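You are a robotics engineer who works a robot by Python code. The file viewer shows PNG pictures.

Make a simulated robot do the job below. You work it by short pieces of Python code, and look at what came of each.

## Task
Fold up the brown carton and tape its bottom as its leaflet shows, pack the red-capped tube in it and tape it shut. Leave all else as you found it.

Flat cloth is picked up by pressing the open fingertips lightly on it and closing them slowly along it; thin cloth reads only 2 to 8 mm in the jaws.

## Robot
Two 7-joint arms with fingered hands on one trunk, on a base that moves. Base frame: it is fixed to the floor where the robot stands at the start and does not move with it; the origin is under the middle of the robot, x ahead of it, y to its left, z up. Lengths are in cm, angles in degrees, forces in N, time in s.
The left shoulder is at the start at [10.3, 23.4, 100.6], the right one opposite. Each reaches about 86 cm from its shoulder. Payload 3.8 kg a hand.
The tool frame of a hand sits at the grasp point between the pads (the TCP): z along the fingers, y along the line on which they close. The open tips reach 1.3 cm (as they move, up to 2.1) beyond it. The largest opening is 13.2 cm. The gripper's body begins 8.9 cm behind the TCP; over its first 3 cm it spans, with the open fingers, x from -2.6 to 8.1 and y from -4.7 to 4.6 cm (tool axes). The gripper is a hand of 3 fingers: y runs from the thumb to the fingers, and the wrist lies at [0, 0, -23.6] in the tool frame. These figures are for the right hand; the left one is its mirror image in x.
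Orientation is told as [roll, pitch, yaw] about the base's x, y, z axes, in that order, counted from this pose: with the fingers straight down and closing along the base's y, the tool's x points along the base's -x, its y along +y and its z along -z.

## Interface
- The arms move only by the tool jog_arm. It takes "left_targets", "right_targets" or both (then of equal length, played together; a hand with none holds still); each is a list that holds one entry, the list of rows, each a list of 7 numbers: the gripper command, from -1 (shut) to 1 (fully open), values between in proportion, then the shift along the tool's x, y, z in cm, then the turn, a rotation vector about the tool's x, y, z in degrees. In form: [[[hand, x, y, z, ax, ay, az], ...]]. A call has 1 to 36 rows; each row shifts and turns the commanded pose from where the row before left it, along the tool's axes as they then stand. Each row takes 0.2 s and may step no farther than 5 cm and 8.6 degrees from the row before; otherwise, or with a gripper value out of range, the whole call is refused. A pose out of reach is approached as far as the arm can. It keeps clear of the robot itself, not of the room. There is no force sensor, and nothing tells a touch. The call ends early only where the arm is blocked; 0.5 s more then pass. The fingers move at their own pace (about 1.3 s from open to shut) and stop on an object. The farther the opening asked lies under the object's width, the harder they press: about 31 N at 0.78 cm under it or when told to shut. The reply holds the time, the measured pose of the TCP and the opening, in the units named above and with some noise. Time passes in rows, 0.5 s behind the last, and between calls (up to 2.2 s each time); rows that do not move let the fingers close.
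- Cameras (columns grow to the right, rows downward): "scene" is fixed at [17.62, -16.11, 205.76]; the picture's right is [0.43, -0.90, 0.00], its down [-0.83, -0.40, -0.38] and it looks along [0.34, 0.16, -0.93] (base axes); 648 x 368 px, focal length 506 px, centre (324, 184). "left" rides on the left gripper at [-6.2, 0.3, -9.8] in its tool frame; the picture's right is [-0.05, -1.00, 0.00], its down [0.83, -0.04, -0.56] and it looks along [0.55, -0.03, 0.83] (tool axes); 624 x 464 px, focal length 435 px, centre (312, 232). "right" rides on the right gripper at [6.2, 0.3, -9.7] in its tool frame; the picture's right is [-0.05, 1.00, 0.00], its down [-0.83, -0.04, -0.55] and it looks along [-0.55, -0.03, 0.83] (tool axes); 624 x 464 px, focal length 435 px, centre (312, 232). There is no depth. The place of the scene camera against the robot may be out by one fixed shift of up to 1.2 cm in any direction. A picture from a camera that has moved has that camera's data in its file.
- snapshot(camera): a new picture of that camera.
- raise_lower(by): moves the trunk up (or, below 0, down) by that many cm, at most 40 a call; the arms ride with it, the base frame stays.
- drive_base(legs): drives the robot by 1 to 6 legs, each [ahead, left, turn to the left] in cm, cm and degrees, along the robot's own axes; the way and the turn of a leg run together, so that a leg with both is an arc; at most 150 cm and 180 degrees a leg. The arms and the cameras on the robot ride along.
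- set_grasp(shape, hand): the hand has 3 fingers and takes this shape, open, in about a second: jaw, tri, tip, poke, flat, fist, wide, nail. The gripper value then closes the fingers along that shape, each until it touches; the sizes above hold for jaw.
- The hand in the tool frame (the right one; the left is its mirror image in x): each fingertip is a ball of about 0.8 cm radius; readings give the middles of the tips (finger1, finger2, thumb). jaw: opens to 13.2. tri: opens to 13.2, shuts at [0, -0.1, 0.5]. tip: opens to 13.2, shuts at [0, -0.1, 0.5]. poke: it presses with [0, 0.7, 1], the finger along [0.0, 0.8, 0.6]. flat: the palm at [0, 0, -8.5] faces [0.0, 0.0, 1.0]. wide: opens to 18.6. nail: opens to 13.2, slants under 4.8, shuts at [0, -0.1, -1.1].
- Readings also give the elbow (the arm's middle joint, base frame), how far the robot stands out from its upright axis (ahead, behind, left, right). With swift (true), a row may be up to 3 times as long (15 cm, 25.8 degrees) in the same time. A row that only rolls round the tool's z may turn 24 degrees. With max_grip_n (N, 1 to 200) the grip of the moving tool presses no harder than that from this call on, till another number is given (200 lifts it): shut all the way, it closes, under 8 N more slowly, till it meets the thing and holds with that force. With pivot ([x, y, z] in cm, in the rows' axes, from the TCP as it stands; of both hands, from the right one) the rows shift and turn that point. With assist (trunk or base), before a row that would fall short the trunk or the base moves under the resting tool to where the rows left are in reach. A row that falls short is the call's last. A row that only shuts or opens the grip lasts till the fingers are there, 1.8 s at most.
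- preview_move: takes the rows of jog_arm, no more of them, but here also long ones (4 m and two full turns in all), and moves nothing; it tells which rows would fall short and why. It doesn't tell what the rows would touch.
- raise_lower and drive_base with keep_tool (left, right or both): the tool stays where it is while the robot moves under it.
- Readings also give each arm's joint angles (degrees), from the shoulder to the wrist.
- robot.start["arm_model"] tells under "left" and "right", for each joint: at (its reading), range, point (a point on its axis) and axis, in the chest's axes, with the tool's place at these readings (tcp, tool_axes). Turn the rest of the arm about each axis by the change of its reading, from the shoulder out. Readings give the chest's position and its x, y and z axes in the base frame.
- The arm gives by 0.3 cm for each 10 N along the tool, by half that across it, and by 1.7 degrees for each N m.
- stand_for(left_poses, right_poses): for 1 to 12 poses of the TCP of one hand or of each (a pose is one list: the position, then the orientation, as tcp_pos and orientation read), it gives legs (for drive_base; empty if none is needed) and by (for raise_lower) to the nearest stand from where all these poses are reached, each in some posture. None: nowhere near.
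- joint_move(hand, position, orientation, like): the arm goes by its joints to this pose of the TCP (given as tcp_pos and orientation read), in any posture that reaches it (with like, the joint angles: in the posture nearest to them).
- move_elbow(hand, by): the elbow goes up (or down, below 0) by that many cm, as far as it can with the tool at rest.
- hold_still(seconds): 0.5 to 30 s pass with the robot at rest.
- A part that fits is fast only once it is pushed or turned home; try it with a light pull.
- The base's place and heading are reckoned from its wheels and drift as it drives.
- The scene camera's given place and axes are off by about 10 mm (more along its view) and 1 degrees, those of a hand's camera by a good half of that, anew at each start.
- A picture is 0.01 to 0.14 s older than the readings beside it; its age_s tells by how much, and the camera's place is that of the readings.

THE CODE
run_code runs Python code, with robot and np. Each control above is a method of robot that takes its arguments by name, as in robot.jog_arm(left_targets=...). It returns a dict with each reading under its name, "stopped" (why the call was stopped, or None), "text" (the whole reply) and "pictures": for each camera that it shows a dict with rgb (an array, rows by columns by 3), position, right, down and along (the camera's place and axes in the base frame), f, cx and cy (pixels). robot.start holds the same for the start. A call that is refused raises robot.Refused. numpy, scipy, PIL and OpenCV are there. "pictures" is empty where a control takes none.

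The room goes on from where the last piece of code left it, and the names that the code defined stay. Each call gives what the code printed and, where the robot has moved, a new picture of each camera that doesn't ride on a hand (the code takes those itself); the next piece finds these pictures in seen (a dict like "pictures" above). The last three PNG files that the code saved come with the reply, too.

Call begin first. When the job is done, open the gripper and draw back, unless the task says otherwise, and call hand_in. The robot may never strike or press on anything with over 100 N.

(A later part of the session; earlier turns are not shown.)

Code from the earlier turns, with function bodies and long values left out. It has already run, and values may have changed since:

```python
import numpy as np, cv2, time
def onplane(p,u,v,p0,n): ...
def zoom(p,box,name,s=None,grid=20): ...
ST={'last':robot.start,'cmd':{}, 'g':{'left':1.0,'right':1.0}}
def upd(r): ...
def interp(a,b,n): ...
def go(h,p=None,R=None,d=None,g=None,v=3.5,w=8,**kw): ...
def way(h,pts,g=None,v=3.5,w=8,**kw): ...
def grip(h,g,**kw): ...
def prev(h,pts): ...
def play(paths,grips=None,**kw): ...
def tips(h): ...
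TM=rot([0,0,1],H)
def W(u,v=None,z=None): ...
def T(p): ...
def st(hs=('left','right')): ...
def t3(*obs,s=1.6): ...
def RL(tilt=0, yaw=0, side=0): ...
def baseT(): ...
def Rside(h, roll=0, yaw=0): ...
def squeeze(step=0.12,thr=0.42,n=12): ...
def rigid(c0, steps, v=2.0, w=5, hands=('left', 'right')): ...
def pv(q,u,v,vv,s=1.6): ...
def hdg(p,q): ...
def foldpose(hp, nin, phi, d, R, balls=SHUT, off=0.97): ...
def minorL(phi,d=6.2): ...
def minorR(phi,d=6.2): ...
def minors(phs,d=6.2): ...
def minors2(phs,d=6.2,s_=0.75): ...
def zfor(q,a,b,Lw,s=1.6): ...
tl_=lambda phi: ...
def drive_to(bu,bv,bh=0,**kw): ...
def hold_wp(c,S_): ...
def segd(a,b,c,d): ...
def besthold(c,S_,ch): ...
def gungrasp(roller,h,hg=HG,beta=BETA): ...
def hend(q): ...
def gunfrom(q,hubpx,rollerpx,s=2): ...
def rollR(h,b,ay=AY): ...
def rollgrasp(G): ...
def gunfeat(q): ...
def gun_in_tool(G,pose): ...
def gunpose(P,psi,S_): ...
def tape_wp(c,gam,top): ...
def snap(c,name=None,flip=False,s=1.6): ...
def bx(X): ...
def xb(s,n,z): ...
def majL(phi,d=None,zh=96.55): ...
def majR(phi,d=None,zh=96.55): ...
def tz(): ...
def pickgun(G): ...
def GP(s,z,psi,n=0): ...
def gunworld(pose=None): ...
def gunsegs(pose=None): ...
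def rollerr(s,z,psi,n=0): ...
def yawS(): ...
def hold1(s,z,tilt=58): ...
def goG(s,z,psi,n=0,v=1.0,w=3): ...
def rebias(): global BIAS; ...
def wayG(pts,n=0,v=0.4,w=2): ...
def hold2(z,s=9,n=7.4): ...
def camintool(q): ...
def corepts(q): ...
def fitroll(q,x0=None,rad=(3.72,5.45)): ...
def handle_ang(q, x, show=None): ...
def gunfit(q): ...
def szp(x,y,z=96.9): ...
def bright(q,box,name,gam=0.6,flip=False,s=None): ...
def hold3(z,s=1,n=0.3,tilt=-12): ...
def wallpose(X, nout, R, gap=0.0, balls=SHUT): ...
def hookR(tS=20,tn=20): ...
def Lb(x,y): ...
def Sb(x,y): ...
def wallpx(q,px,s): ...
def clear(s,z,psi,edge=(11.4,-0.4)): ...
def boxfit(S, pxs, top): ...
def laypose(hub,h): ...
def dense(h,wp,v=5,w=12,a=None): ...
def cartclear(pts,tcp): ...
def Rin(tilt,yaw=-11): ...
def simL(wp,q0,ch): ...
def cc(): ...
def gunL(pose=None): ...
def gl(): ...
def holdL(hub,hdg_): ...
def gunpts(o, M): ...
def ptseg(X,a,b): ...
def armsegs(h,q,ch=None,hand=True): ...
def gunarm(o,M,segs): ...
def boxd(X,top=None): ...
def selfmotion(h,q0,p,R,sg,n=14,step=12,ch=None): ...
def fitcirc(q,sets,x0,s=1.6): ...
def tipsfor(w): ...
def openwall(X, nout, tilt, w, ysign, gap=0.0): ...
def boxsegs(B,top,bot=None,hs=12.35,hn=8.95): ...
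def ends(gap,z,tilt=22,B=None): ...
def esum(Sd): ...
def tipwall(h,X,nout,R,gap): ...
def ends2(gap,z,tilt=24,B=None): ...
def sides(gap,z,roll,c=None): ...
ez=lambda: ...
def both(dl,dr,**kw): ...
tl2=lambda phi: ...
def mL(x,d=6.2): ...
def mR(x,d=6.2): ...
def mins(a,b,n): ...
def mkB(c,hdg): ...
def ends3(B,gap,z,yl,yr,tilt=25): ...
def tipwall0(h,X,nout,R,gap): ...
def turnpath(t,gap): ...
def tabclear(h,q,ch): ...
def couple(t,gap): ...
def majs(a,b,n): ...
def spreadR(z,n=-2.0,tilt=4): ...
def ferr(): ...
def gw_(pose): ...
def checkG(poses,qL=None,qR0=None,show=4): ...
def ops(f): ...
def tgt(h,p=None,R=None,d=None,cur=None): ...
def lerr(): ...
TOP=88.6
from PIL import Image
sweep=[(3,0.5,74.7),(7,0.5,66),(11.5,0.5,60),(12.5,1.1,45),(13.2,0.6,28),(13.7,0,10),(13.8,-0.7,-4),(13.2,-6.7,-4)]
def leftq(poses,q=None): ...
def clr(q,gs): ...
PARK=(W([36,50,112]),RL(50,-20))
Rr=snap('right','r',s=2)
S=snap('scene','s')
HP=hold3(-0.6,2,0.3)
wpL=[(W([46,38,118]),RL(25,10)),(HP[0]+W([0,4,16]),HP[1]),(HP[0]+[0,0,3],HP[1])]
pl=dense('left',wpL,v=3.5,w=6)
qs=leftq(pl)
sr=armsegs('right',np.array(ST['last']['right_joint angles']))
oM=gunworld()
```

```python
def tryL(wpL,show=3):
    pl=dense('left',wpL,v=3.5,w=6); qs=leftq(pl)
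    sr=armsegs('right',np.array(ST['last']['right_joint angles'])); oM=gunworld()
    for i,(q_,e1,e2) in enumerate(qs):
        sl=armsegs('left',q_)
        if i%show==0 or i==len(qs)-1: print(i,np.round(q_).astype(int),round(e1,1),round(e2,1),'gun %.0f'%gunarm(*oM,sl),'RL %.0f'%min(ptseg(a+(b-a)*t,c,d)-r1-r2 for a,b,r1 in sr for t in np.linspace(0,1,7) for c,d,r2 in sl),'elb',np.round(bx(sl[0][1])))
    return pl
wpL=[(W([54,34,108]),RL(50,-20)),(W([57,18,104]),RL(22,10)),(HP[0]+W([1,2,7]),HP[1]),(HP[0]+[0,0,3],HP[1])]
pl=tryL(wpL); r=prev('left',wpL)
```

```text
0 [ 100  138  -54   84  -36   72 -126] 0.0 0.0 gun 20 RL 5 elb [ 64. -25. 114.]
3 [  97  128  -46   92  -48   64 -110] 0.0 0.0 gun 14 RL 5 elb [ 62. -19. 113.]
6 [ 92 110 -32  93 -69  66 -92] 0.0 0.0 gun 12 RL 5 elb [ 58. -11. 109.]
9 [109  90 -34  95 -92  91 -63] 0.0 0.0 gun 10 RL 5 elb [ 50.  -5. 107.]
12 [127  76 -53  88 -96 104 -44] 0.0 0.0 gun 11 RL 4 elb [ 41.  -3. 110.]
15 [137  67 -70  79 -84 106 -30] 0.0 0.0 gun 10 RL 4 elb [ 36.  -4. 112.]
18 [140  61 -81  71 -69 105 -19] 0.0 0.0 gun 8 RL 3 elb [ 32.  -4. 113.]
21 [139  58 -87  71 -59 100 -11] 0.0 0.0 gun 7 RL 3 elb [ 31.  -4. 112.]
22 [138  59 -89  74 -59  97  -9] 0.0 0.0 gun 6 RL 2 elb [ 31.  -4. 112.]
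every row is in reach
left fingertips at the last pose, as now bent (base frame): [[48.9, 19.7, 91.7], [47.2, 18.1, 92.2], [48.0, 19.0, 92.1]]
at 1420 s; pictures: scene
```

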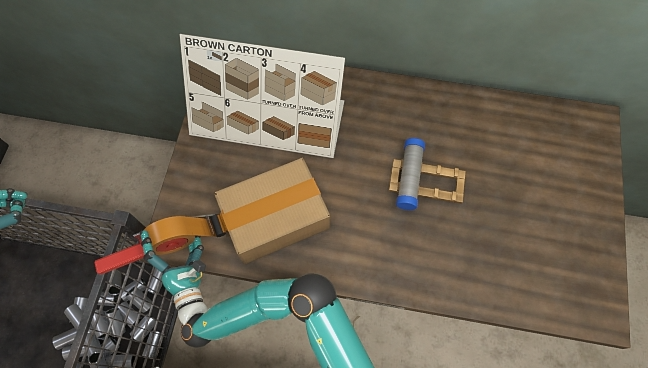

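```python
def clnow():
    sl=armsegs('left',np.array(ST['last']['left_joint angles'])); sr=armsegs('right',np.array(ST['last']['right_joint angles']))
    return round(float(gunarm(*gunworld(),sl)),1), round(float(min(ptseg(a+(b-a)*t,c,d)-r1-r2 for a,b,r1 in sr for t in np.linspace(0,1,7) for c,d,r2 in sl)),1)
for i0,i1 in ((0,7),(7,12),(12,17),(17,23)):
    ok=play({'left':pl[i0:i1]}); st(['left']); c_=clnow(); print(c_)
    if not ok or c_[0]<4.5: break
print(rollerr(13.95,-0.3,-3,-0.2))
L=snap('left','l',s=2); S=snap('scene','s')
```

```text
L T [ 54.02  34.23 108.04] z [ 0.72 -0.26 -0.65] y [ 0.34  0.94 -0.  ] w 0.0 | err [0.02 0.23 0.04] 0.3 | q [ 69 109  -7  91 -70  67 -92] elb [ 11.  46. 109.]
(11.9, 5.4)
L T [ 56.11  22.72 104.9 ] z [ 0.49 -0.02 -0.87] y [-0.02  1.   -0.03] w 0.0 | err [-0.03  0.15 -0.24] 0.5 | q [ 116   77  -36   91 -100  106  -51] elb [ 27.  38. 106.]
(9.3, 3.4)
L T [ 55.06  13.55 100.63] z [ 0.13  0.01 -0.99] y [-0.35  0.94 -0.03] w 0.0 | err [-0.02 -0.08 -0.07] 0.1 | q [132  64 -64  76 -85 110 -25] elb [ 31.  30. 111.]
(8.0, 3.0)
L T [51.49  5.79 92.15] z [-0.17 -0.12 -0.98] y [-0.57  0.82 -0.  ] w 0.0 | err [-0.03 -0.   -0.15] 0.2 | q [131  58 -76  74 -65 102  -6] elb [ 34.  28. 109.]
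(5.1, 1.8)
roller s 13.82 n 0.32 z -0.50 psi -3.5 axis(s,z) -0.3 -0.1 | d [-0.13  0.52 -0.2 ]
at 1431 s; pictures: scene, l.png, s.png
```

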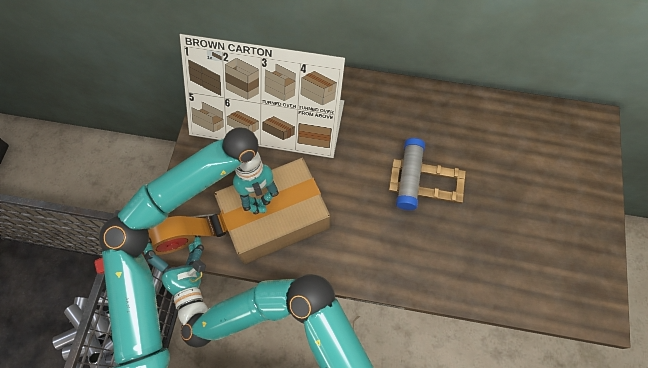

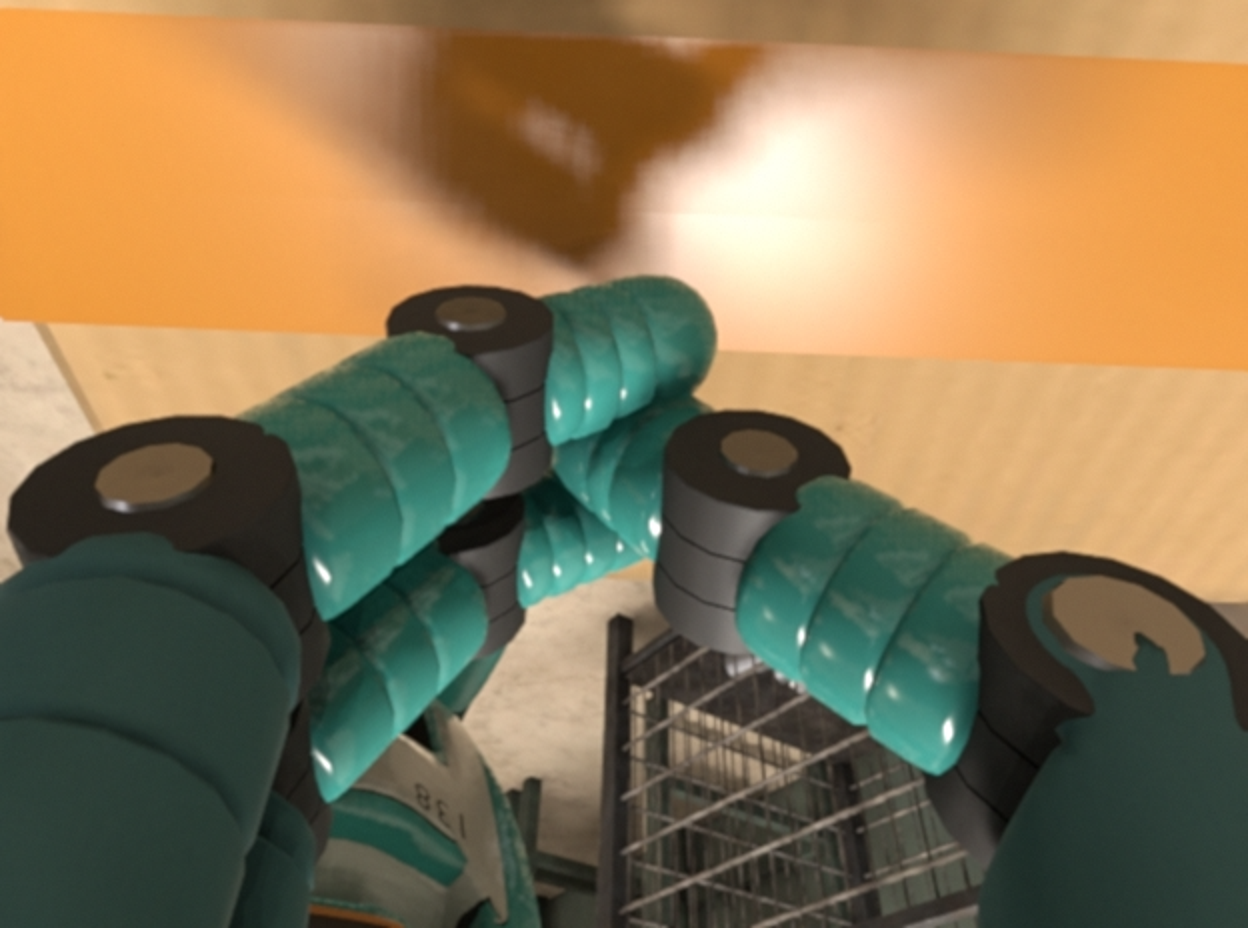

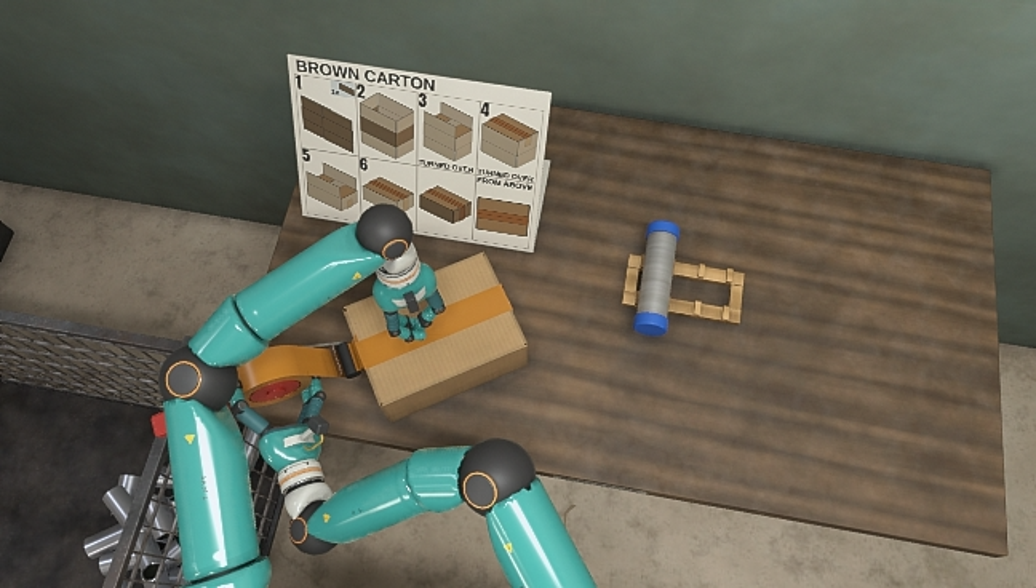

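```python
r=upd(robot.move_elbow(hand='left',by=5)); print(r['stopped']); st(['left']); print(clnow())
go('left',*hold3(0.6,2,0.3),v=0.8); print(lerr())
for z in (0.1,-0.3,-0.6):
    go('left',*hold3(z,2,0.3),v=0.3); print(z,lerr(),np.round(min(T(t)[2] for t in tips('left')),2))
print(clnow())
for s_ in (13.95,13.7,13.5,13.3,13.1):
    goG(s_,-0.5,-3,n=-0.35,v=0.2,w=1)
S=snap('scene','s'); zoom(S,(170,180,270,260),'sz.png')
```

```text
None
L T [51.47  5.69 92.3 ] z [-0.17 -0.12 -0.98] y [-0.57  0.82 -0.  ] w 0.0 | err [-0.06 -0.1   0.  ] 0.2 | q [144  58 -99  74 -52  93 -12] elb [ 32.  27. 114.]
(6.0, 2.9)
[ 0.09 -0.17 -0.14]
0.1 [ 0.15 -0.15 -0.06] 89.46
-0.3 [ 0.1  -0.22  0.15] 89.19
-0.6 [ 0.09 -0.05  0.57] 89.45
(5.0, 2.8)
roller s 13.91 n 0.09 z -0.79 psi -3.4 axis(s,z) -0.2 -0.0 | d [-0.04  0.44 -0.29] w 9.57
roller s 13.70 n -0.13 z -0.77 psi -3.4 axis(s,z) -0.3 -0.0 | d [-0.    0.22 -0.27] w 9.57
roller s 13.39 n -0.02 z -0.79 psi -3.4 axis(s,z) -0.3 -0.0 | d [-0.11  0.33 -0.29] w 9.57
roller s 13.26 n -0.00 z -0.80 psi -3.4 axis(s,z) -0.2 -0.0 | d [-0.04  0.35 -0.3 ] w 9.57
roller s 13.26 n -0.06 z -0.72 psi -3.3 axis(s,z) -0.2 -0.1 | d [ 0.16  0.29 -0.22] w 9.57
at 1442 s; pictures: scene, s.png, sz.png
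```

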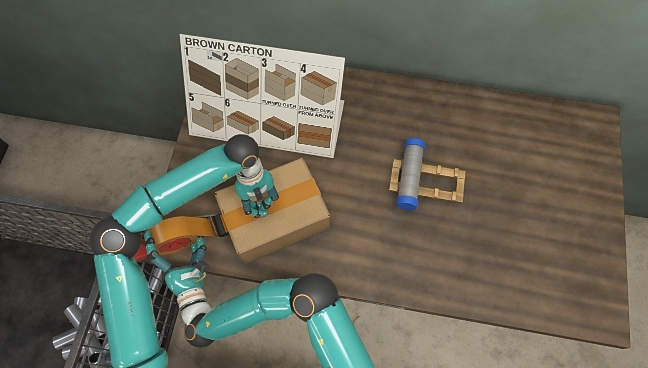

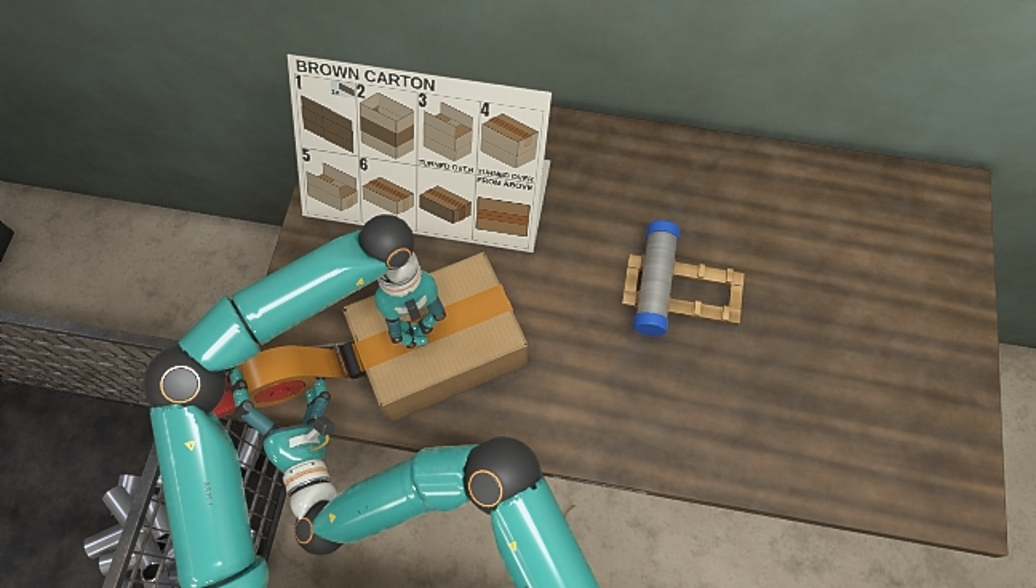

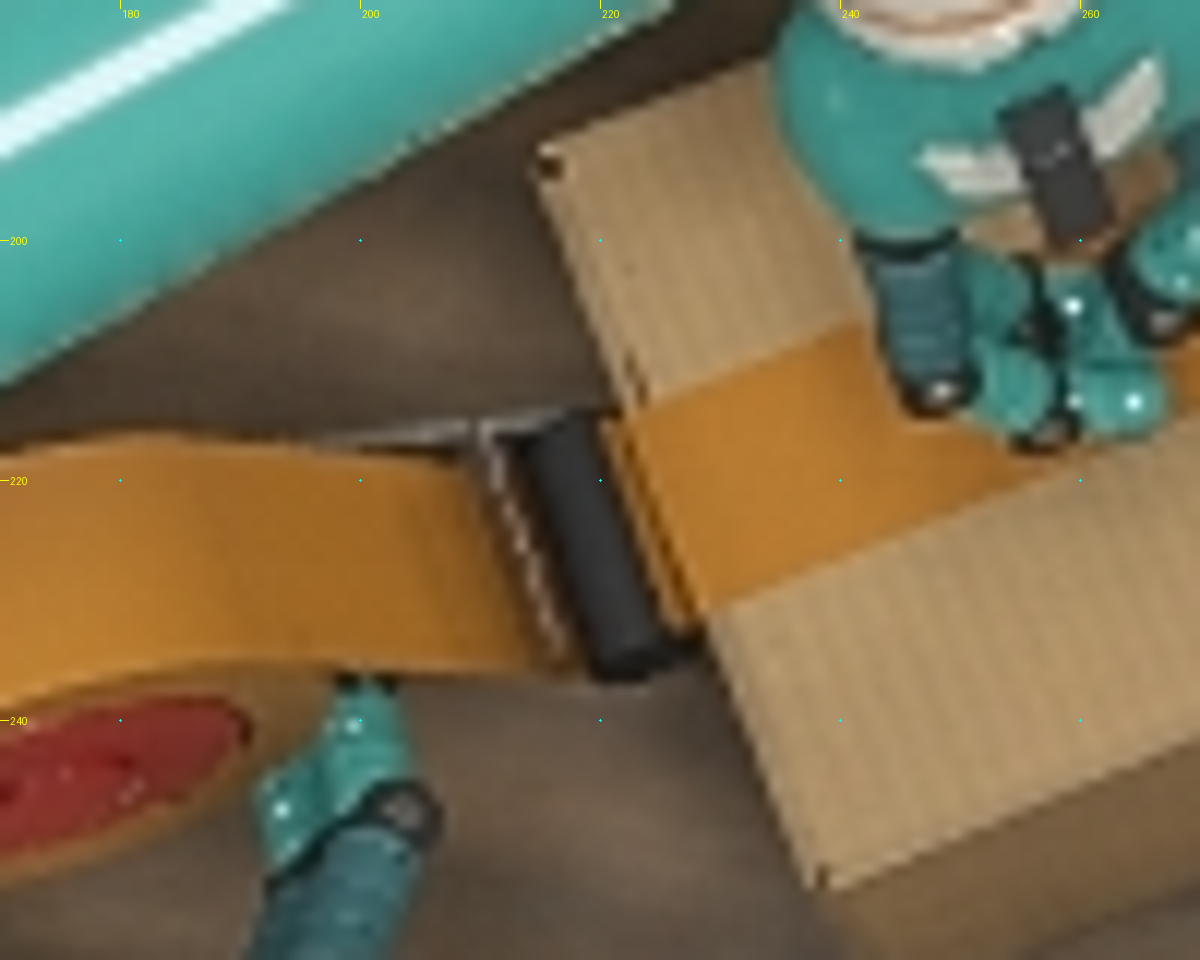

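```python
def rnow(): o,M=gunworld(); return bx(o)-[0,0,TOP]
sc=12.95; goG(sc,-0.5,-3,n=-0.35,v=0.2,w=1)
for z in (-1.1,-1.8,-2.6,-3.4,-4.2,-5.0,-5.8,-6.45):
    ok=goG(sc,z,-3,n=-0.35,v=0.25,w=1); ds=rnow()[0]-sc
    if not ok: break
    if ds>0.48: sc+=0.08
    elif ds<0.24: sc-=0.1
print(sc,lerr()); st(['right'])
Rr=snap('right','r',s=2); f=gunfit(Rr)
S=snap('scene','s'); zoom(S,(170,180,270,260),'sz.png')
```

```text
roller s 13.27 n 0.02 z -0.86 psi -3.1 axis(s,z) 0.0 -0.1 | d [ 0.32  0.37 -0.36] w 9.57
roller s 13.08 n 0.03 z -1.35 psi -3.0 axis(s,z) -0.1 -0.2 | d [ 0.13  0.38 -0.25] w 9.57
roller s 13.09 n 0.07 z -2.25 psi -3.0 axis(s,z) 0.1 -0.0 | d [ 0.24  0.42 -0.45] w 9.57
roller s 13.02 n -0.00 z -2.90 psi -2.9 axis(s,z) 0.1 -0.1 | d [ 0.27  0.35 -0.3 ] w 9.57
roller s 13.02 n -0.04 z -3.81 psi -2.9 axis(s,z) 0.0 -0.2 | d [ 0.27  0.31 -0.41] w 9.57
roller s 12.95 n 0.03 z -4.57 psi -2.9 axis(s,z) 0.0 -0.2 | d [ 0.2   0.38 -0.37] w 9.57
roller s 12.73 n 0.14 z -5.43 psi -3.0 axis(s,z) 0.0 -0.2 | d [ 0.08  0.49 -0.43] w 9.52
roller s 12.77 n 0.16 z -6.13 psi -3.0 axis(s,z) 0.1 -0.1 | d [ 0.22  0.51 -0.33] w 9.52
roller s 12.61 n 0.16 z -6.90 psi -2.8 axis(s,z) 0.1 -0.2 | d [ 0.16  0.51 -0.45] w 9.52
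12.350000000000001 [-0.03 -0.17  0.38]
R T [40.11 24.33 87.13] z [ 0.82  0.58 -0.03] y [ 0.39 -0.59 -0.7 ] w 9.52 | err [ 0.32  0.4  -0.41] 0.3 | q [ 143   -3 -108   94   10  -84  -97] elb [ 30. -12. 106.]
roll [ 0.21 -0.09 -0.33] tilt [ 2.47 -1.77] ang 223.2 q 2.00 res 0.029
at 1452 s; pictures: scene, r.png, s.png, sz.png
```

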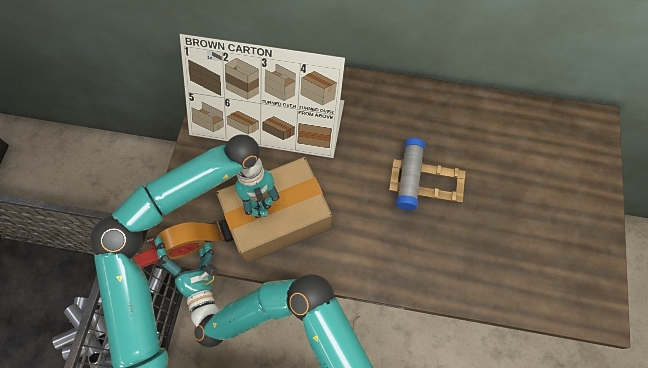

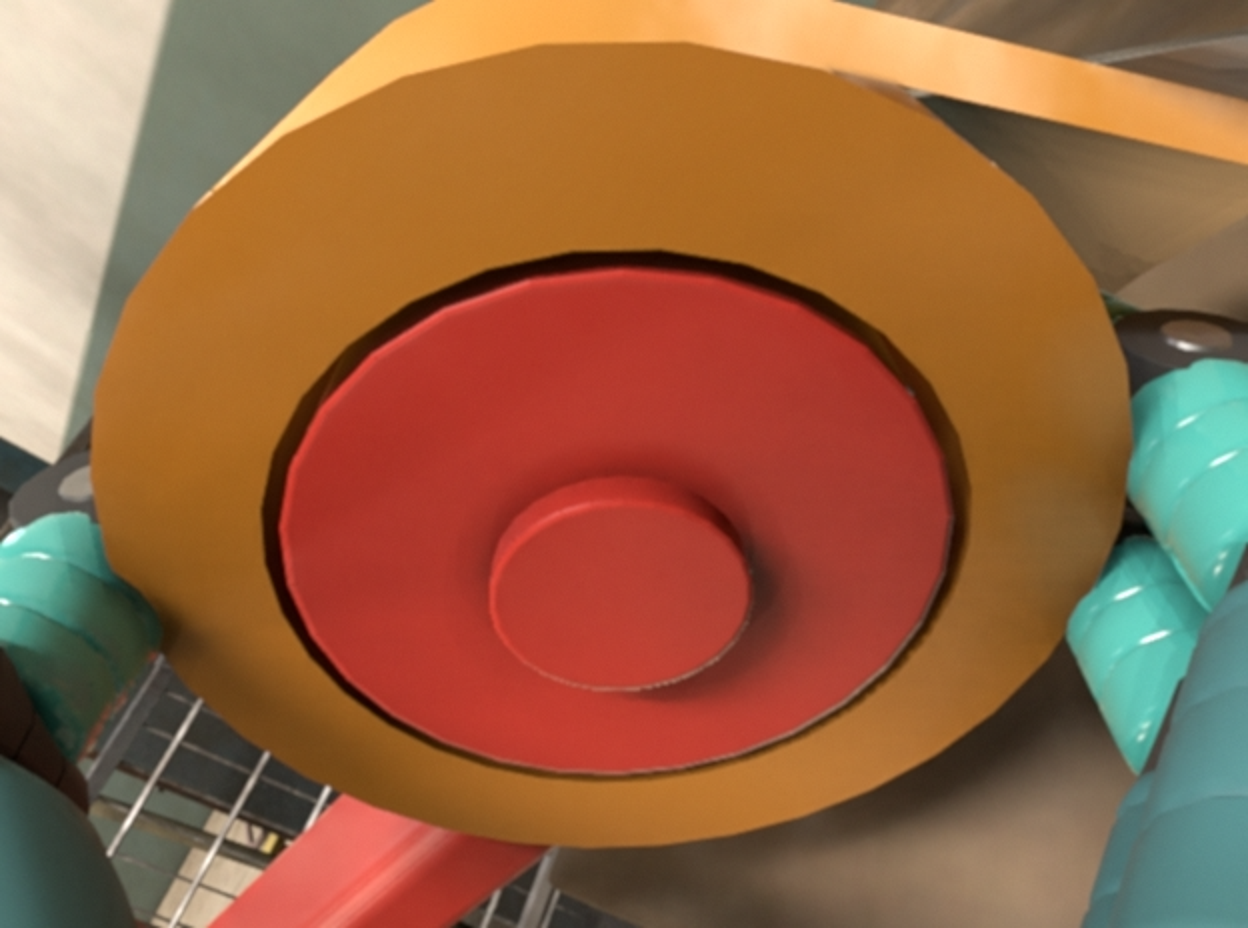

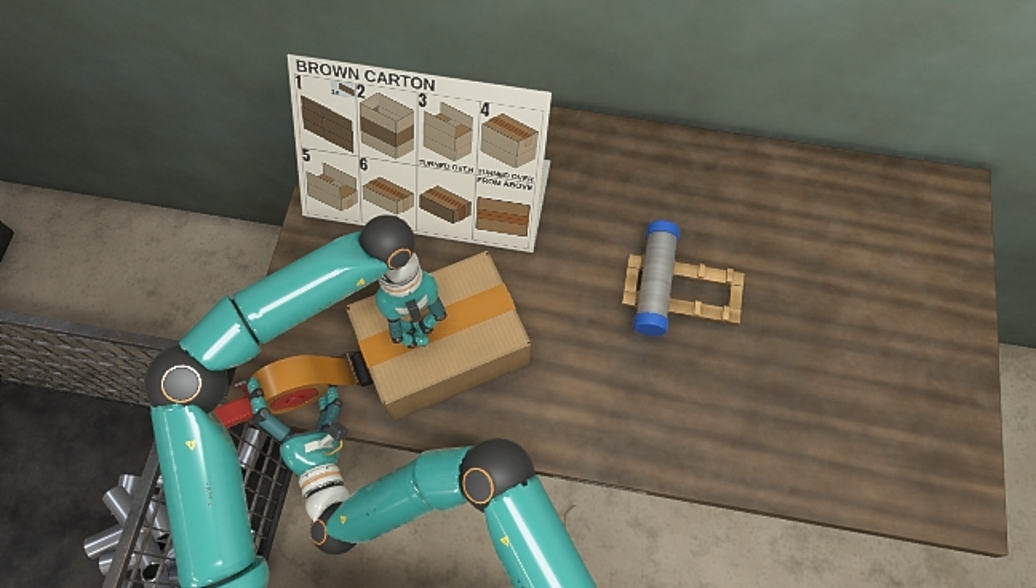

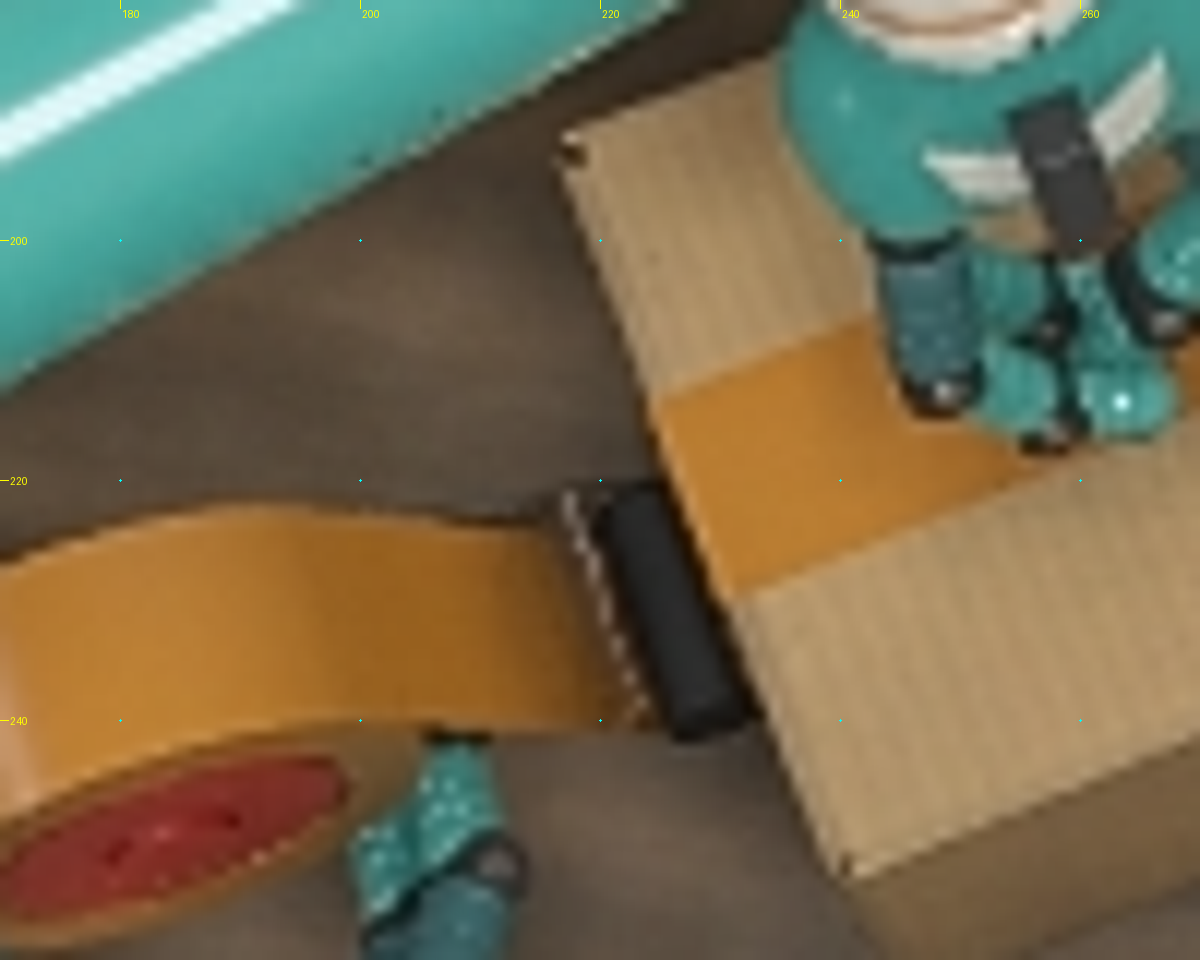

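```python
goG(14.6,-6.45,-3,n=-0.35,v=0.4,w=1)
BX=mkB(xb(-0.55,0,0)[:2],124.82)
go('left',*hold3(3,2.5,0.3),v=1)
Rv=RL(-22,75); LV=(W(xb(15.5,8,93)),Rv)
wpL=[(W(xb(6,6,96)),interp(ST['cmd']['left'],LV,2)[0][1]),LV]
pl=tryL(wpL,2)
```

```text
roller s 14.47 n 0.21 z -6.69 psi -3.4 axis(s,z) -0.3 -0.1 | d [-0.13  0.56 -0.24] w 9.52
0 [144  59 -99  70 -52  95 -10] 0.0 0.0 gun 10 RL 8 elb [ 32.  -5. 114.]
2 [143  61 -97  63 -51  98  -8] 0.0 0.0 gun 11 RL 8 elb [ 33.  -4. 114.]
4 [142  67 -97  64 -50  97  -2] 0.0 0.0 gun 10 RL 8 elb [ 36.  -4. 113.]
6 [139  77 -96  72 -50  94   5] 0.0 0.0 gun 6 RL 8 elb [ 42.  -4. 112.]
7 [137  81 -95  75 -50  92   8] 0.0 0.0 gun 5 RL 7 elb [ 44.  -4. 111.]
at 1455 s; pictures: scene
```

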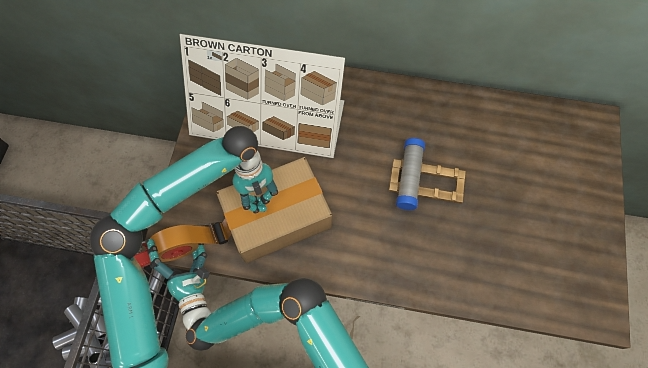

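```python
play({'left':pl}); st(['left']); print(clnow())
L=snap('left','l',s=2); L0=L
im=np.clip((L['rgb']/255.)**0.65*255,0,255).astype(np.uint8); Image.fromarray(im).resize((1248,928),Image.BICUBIC).save('lb.png')
```

```text
L T [51.31 21.24 92.58] z [-0.1  -0.36 -0.93] y [-0.97  0.26  0.  ] w 0.0 | err [-0.17 -0.11 -0.42] 0.0 | q [ 142   81 -103   75  -47   90    6] elb [ 25.  38. 112.]
(4.6, 7.2)
at 1459 s; pictures: scene, l.png, lb.png
```

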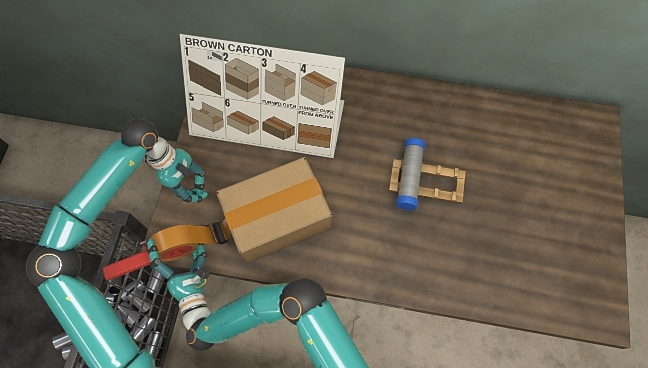

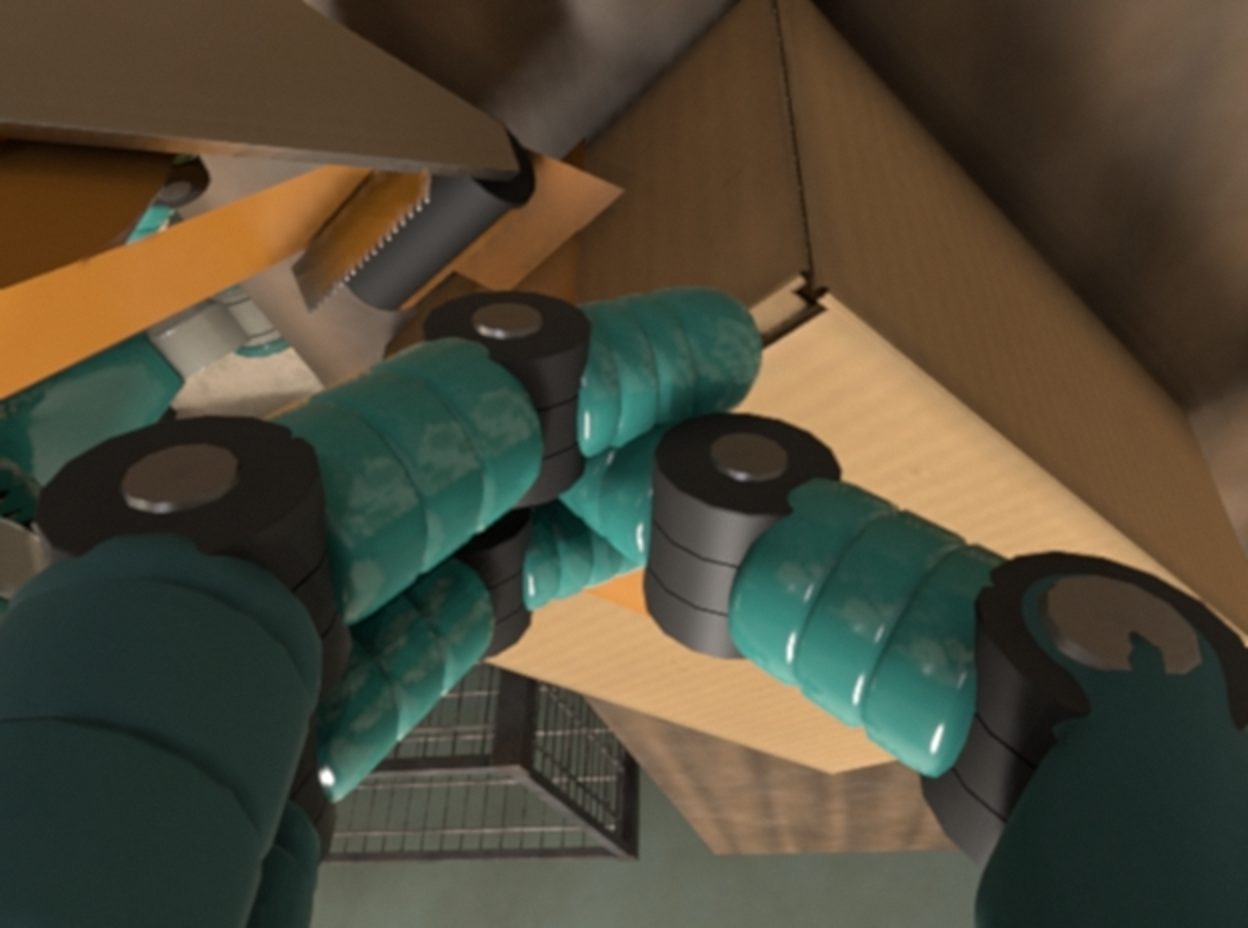

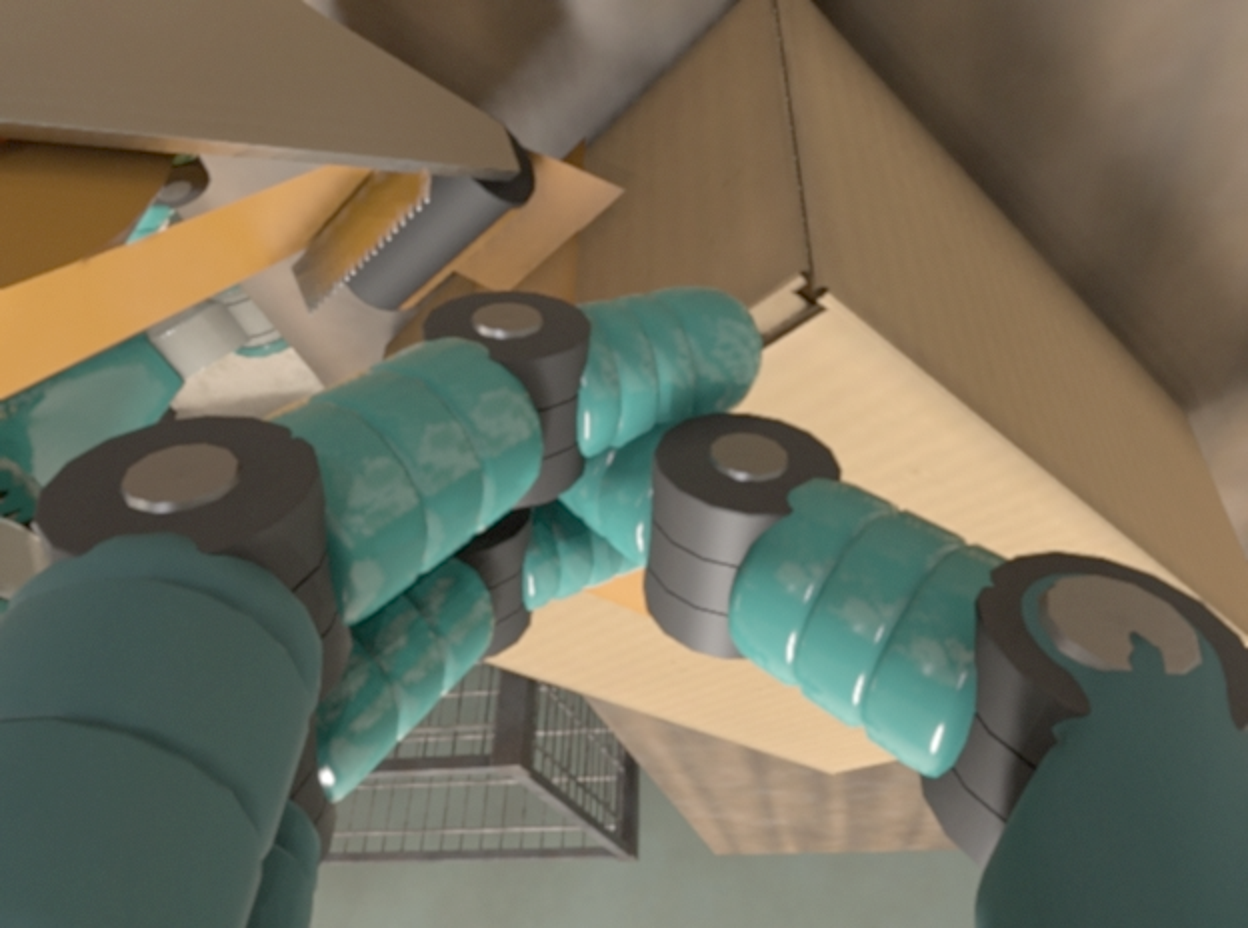

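```python
def onn(q,px,n,s=2): return bx(T(onplane(q,px[0]/s,px[1]/s,W(xb(0,n,0)),TM@BX['n'])))-[0,0,TOP]
def ons(q,px,sv,s=2): return bx(T(onplane(q,px[0]/s,px[1]/s,W(xb(sv,0,0)),TM@BX['S'])))-[0,0,TOP]
print('span corner',onn(L,(623,190),2.4),ons(L,(623,190),12.43)); print('other corner',onn(L,(505,290),-2.4),ons(L,(505,290),12.43))
print('dark edge',ons(L,(583,140),12.43),ons(L,(577,295),12.43)); print('box corner',ons(L,(808,272),12.43),onn(L,(808,272),8.8))
print('roller end',onn(L,(510,170),2.6),rnow())
go('left',ST['cmd']['left'][0]+W(BX['n']*1.5+[0,0,2.5]),v=1.5); grip('left',0.7); print(clnow())
L=snap('left','l',flip=True,s=2)
```

```text
span corner [11.2   2.4  -9.34] [12.43  3.81 -7.  ]
other corner [11.6  -2.4  -8.77] [12.43 -1.   -7.16]
dark edge [ 12.43   2.06 -10.71] [12.43  2.28 -4.6 ]
box corner [12.43  8.53 -0.62] [12.86  8.8  -0.1 ]
roller end [14.86  2.6  -6.7 ] [14.83  0.09 -6.66]
(6.5, 8.1)
at 1464 s; pictures: scene, l.png
```

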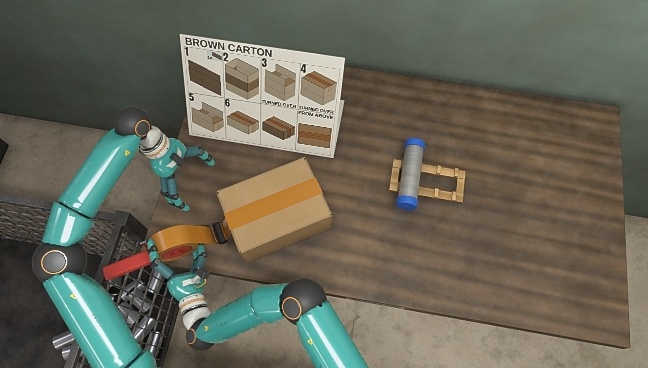

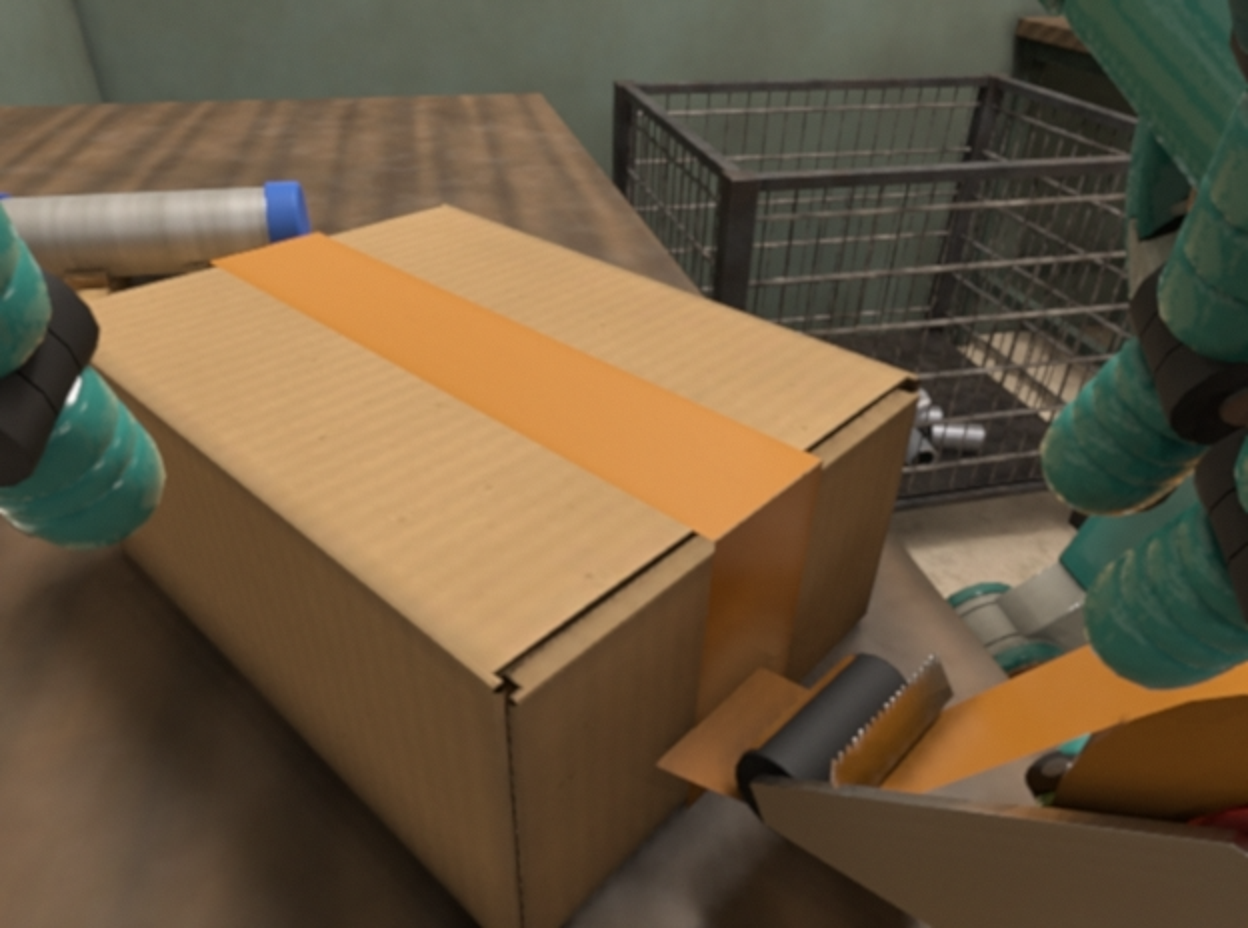

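```python
def crop(q,box,name,g=0.7,flip=True,sc=6):
    im=q['rgb'][::-1,::-1] if flip else q['rgb']; x0,y0,x1,y1=box
    im=np.clip((im[y0:y1,x0:x1]/255.)**g*255,0,255).astype(np.uint8); Image.fromarray(im).resize(((x1-x0)*sc,(y1-y0)*sc),Image.BICUBIC).save(name)
print(L['rgb'].shape)
crop(L,(300,210,480,420),'c.png',sc=5)
unf=lambda p:(1248-p[0],928-p[1])
for nm,p_ in (('span +n',(660,765)),('span -n',(763,668)),('tape top +n',(714,543)),('tape top -n',(820,462)),('edge low +n',(697,720)),('edge low -n',(787,675)),('bottom',(688,803))):
    print(nm,np.round(ons(L,unf(p_),12.43),2))
print('tri',bx(t3((L0,623,190),(L,*unf((660,765))),s=2))-[0,0,TOP])
```

```text
(464, 624, 3)
span +n [12.43  3.65 -7.14]
span -n [12.43 -1.16 -7.15]
tape top +n [12.43  2.13 -0.35]
tape top -n [12.43 -2.53 -0.27]
edge low +n [12.43  2.11 -6.67]
edge low -n [12.43 -2.81 -8.77]
bottom [ 12.43   2.15 -10.39]
Traceback (most recent call last):
  File "code294", line 9, in <module>
    print('tri',bx(t3((L0,623,190),(L,*unf((660,765))),s=2))-[0,0,TOP])
                ~~^^^^^^^^^^^^^^^^^^^^^^^^^^^^^^^^^^^^^^^^^^
  File "code88", line 3, in bx
    def bx(X): d=np.array(X)-BX['c']; return np.array([d@BX['S'],d@BX['n'],d[2]])
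                 ~~~~~~~~^^^
ValueError: setting an array element with a sequence. The requested array has an inhomogeneous shape after 1 dimensions. The detected shape was (2,) + inhomogeneous part.
at 1464 s; pictures: c.png
```

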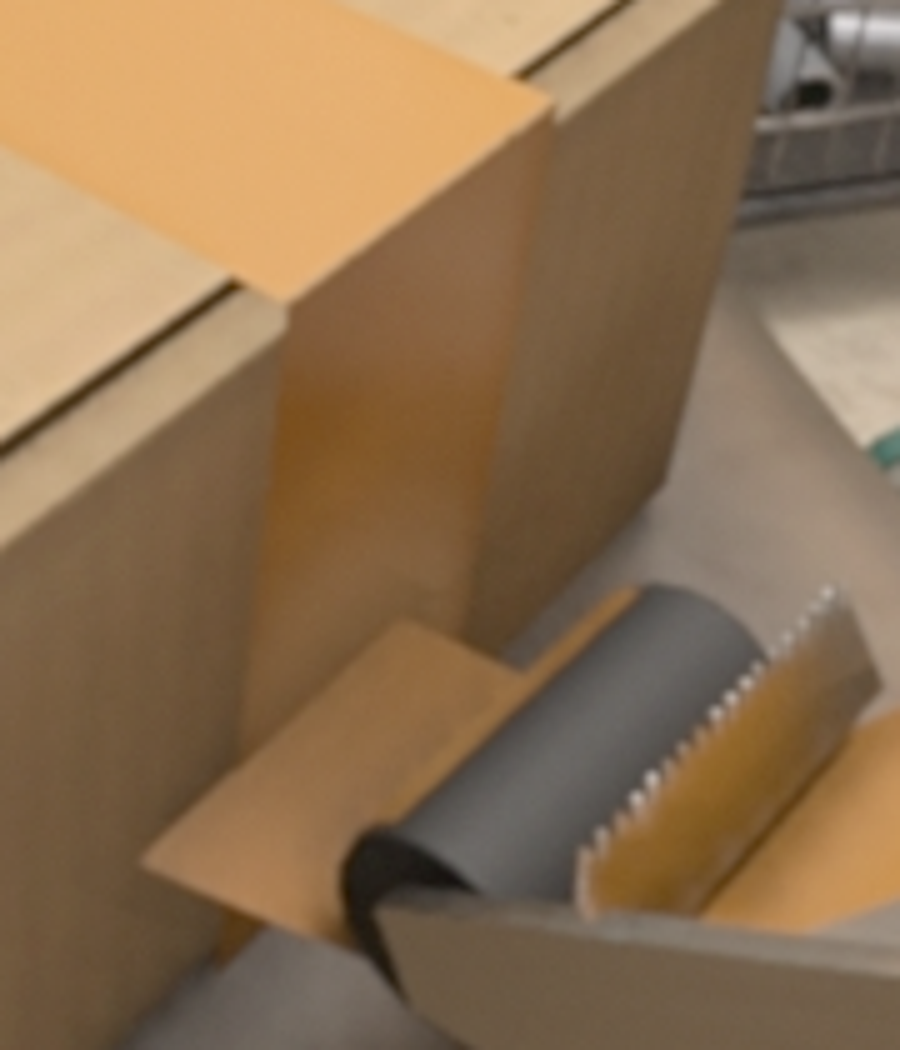

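```python
cutp=[(15,-6.5,-3),(15,-6.5,20),(15,-6.5,35),(14.8,-6.5,45),(14.5,-6.5,51),(12.7,-6.9,51)]
for s_,tl in ((-1,-12),(-4,-12),(-6,-8),(-4,-4)):
    hp=hold3(-0.7,s_,0.2,tl); pl=dense('left',[(W(xb(4,5,97)),interp(ST['cmd']['left'],hp,2)[0][1]),(hp[0]+[0,0,3],hp[1]),hp],v=3,w=6); qs=leftq(pl); q_=qs[-1][0]
    print(s_,tl,np.round(q_),'ikmax %.1f'%max(x[1] for x in qs),'elb',np.round(bx(armsegs('left',q_)[0][1])),[round(float(gunarm(*gw_(GP(*g)),armsegs('left',q_))),1) for g in cutp])
    q=checkG([GP(*g) for g in cutp[3:]],qL=q_,show=1)
```

```text
-1 -12 [139.  52. -94.  69. -57.  92. -11.] ikmax 0.0 elb [ 28.  -4. 111.] [11.0, 8.8, 6.1, 1.5, -1.1, -1.4]
0 [132  15 -92 106   1 -83 -70] ik 0.0 0.0 gunL 1 RL 7 box -0 tab 1 blue 26 fore 15 own 12
1 [129  17 -89 108  -1 -82 -67] ik 0.0 0.0 gunL -1 RL 6 box -1 tab 1 blue 25 fore 14 own 12
2 [127  20 -90 110  -3 -81 -67] ik 0.0 0.0 gunL -1 RL 5 box -3 tab 1 blue 24 fore 13 own 12
-4 -12 [139.  46. -95.  60. -56.  93. -13.] ikmax 0.0 elb [ 24.  -6. 111.] [11.8, 8.3, 6.9, 3.8, 1.2, 0.3]
0 [132  15 -92 106   1 -83 -70] ik 0.0 0.0 gunL 4 RL 5 box -0 tab 1 blue 26 fore 15 own 12
1 [129  17 -89 108  -1 -82 -67] ik 0.0 0.0 gunL 1 RL 6 box -1 tab 1 blue 25 fore 14 own 12
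2 [127  20 -90 110  -3 -81 -67] ik 0.0 0.0 gunL 0 RL 6 box -3 tab 1 blue 24 fore 13 own 12
-6 -8 [139.  43. -95.  58. -59.  92. -12.] ikmax 0.0 elb [ 23.  -6. 111.] [12.2, 8.6, 7.1, 5.4, 2.8, 1.9]
0 [132  15 -92 106   1 -83 -70] ik 0.0 0.0 gunL 5 RL 5 box -0 tab 1 blue 26 fore 15 own 12
1 [129  17 -89 108  -1 -82 -67] ik 0.0 0.0 gunL 3 RL 5 box -1 tab 1 blue 25 fore 14 own 12
2 [127  20 -90 110  -3 -81 -67] ik 0.0 0.0 gunL 2 RL 6 box -3 tab 1 blue 24 fore 13 own 12
-4 -4 [140.  48. -94.  69. -64.  90.  -7.] ikmax 0.0 elb [ 25.  -5. 112.] [12.5, 9.1, 7.7, 3.7, 0.9, 0.3]
0 [132  15 -92 106   1 -83 -70] ik 0.0 0.0 gunL 4 RL 6 box -0 tab 1 blue 26 fore 15 own 12
1 [129  17 -89 108  -1 -82 -67] ik 0.0 0.0 gunL 1 RL 7 box -1 tab 1 blue 25 fore 14 own 12
2 [127  20 -90 110  -3 -81 -67] ik 0.0 0.0 gunL 0 RL 7 box -3 tab 1 blue 24 fore 13 own 12
at 1464 s; pictures: none, as the robot has not moved
```

```python
grip('left',-1); upd(robot.hold_still(seconds=1.5))
hp=hold3(-0.7,-6.5,0.2,-8)
way('left',[(W(xb(4,5,97)),interp(ST['cmd']['left'],hp,2)[0][1]),(hp[0]+[0,0,3],hp[1])],v=2.5,w=5); st(['left'])
r=upd(robot.move_elbow(hand='left',by=6)); print(r['stopped']); st(['left'])
go('left',*hold3(0.3,-6.5,0.2,-8),v=0.8); print(lerr())
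for z in (-0.3,-0.7):
    go('left',*hold3(z,-6.5,0.2,-8),v=0.3); print(z,lerr())
st(['left']); qL=np.array(ST['last']['left_joint angles']); print([round(float(gunarm(*gw_(GP(*g)),armsegs('left',qL))),1) for g in cutp])
```

```text
L T [56.29 -1.91 91.99] z [-0.12 -0.08 -0.99] y [-0.57  0.82  0.  ] w 0.02 | err [-0.29 -0.2  -0.13] 0.3 | q [143  40 -99  53 -55  94 -14] elb [ 35.  18. 113.]
None
L T [56.34 -1.94 91.96] z [-0.12 -0.08 -0.99] y [-0.57  0.82 -0.  ] w 0.02 | err [-0.24 -0.23 -0.16] 0.2 | q [ 159   30 -146   52  -14   82  -32] elb [ 32.  12. 119.]
[ 0.11 -0.15  0.04]
-0.3 [ 0.07 -0.11  0.27]
-0.7 [ 0.24 -0.15  0.44]
L T [56.32 -1.6  89.56] z [-0.11 -0.08 -0.99] y [-0.57  0.82 -0.  ] w 0.02 | err [-0.26  0.11  0.44] 0.2 | q [ 155   34 -134   56  -26   80  -26] elb [ 33.  14. 117.]
[16.1, 15.6, 13.6, 12.3, 10.4, 9.4]
at 1477 s; pictures: scene
```

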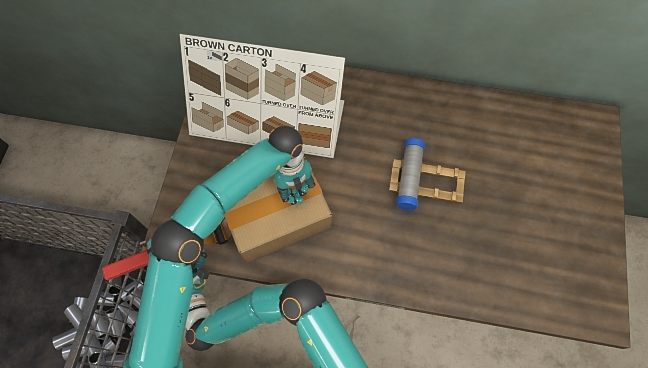

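```python
wayG([(15,-6.3,18),(15,-6.3,34)],n=-0.35,v=0.5,w=2.5); print(clnow())
wayG([(14.8,-6.3,45),(14.6,-6.3,51)],n=-0.35,v=0.5,w=2.5); print(clnow(),lerr())
go('left',*hold3(-0.9,-6.5,0.2,-8),v=0.3); print(lerr())
for s_ in (14.1,13.8,13.5,13.2):
    goG(s_,-6.3,51,n=-0.35,v=0.25,w=1)
S=snap('scene','s'); Rr=snap('right','r',s=2); f=gunfit(Rr)
```

```text
roller s 14.76 n 0.17 z -6.64 psi 33.5 axis(s,z) -0.5 0.1 | d [-0.24  0.52 -0.34] w 9.62
(14.0, 5.8)
roller s 14.56 n 0.14 z -6.62 psi 50.6 axis(s,z) -0.3 0.2 | d [-0.04  0.49 -0.32] w 9.62
(10.6, 7.6) [ 0.2  -0.15  0.4 ]
[ 0.01 -0.11  0.64]
roller s 13.85 n 0.03 z -6.62 psi 50.5 axis(s,z) -0.4 0.2 | d [-0.25  0.38 -0.32] w 9.62
roller s 13.56 n 0.05 z -6.68 psi 50.5 axis(s,z) -0.3 0.3 | d [-0.24  0.4  -0.38] w 9.62
roller s 13.71 n 0.10 z -6.64 psi 50.8 axis(s,z) -0.3 0.3 | d [ 0.21  0.45 -0.34] w 9.62
roller s 13.57 n 0.14 z -6.46 psi 51.3 axis(s,z) 0.1 0.1 | d [ 0.37  0.49 -0.16] w 9.62
roll [ 0.15  0.08 -0.21] tilt [ 2.35 -1.18] ang 224.6 q 2.00 res 0.041
at 1487 s; pictures: scene, s.png, r.png
```

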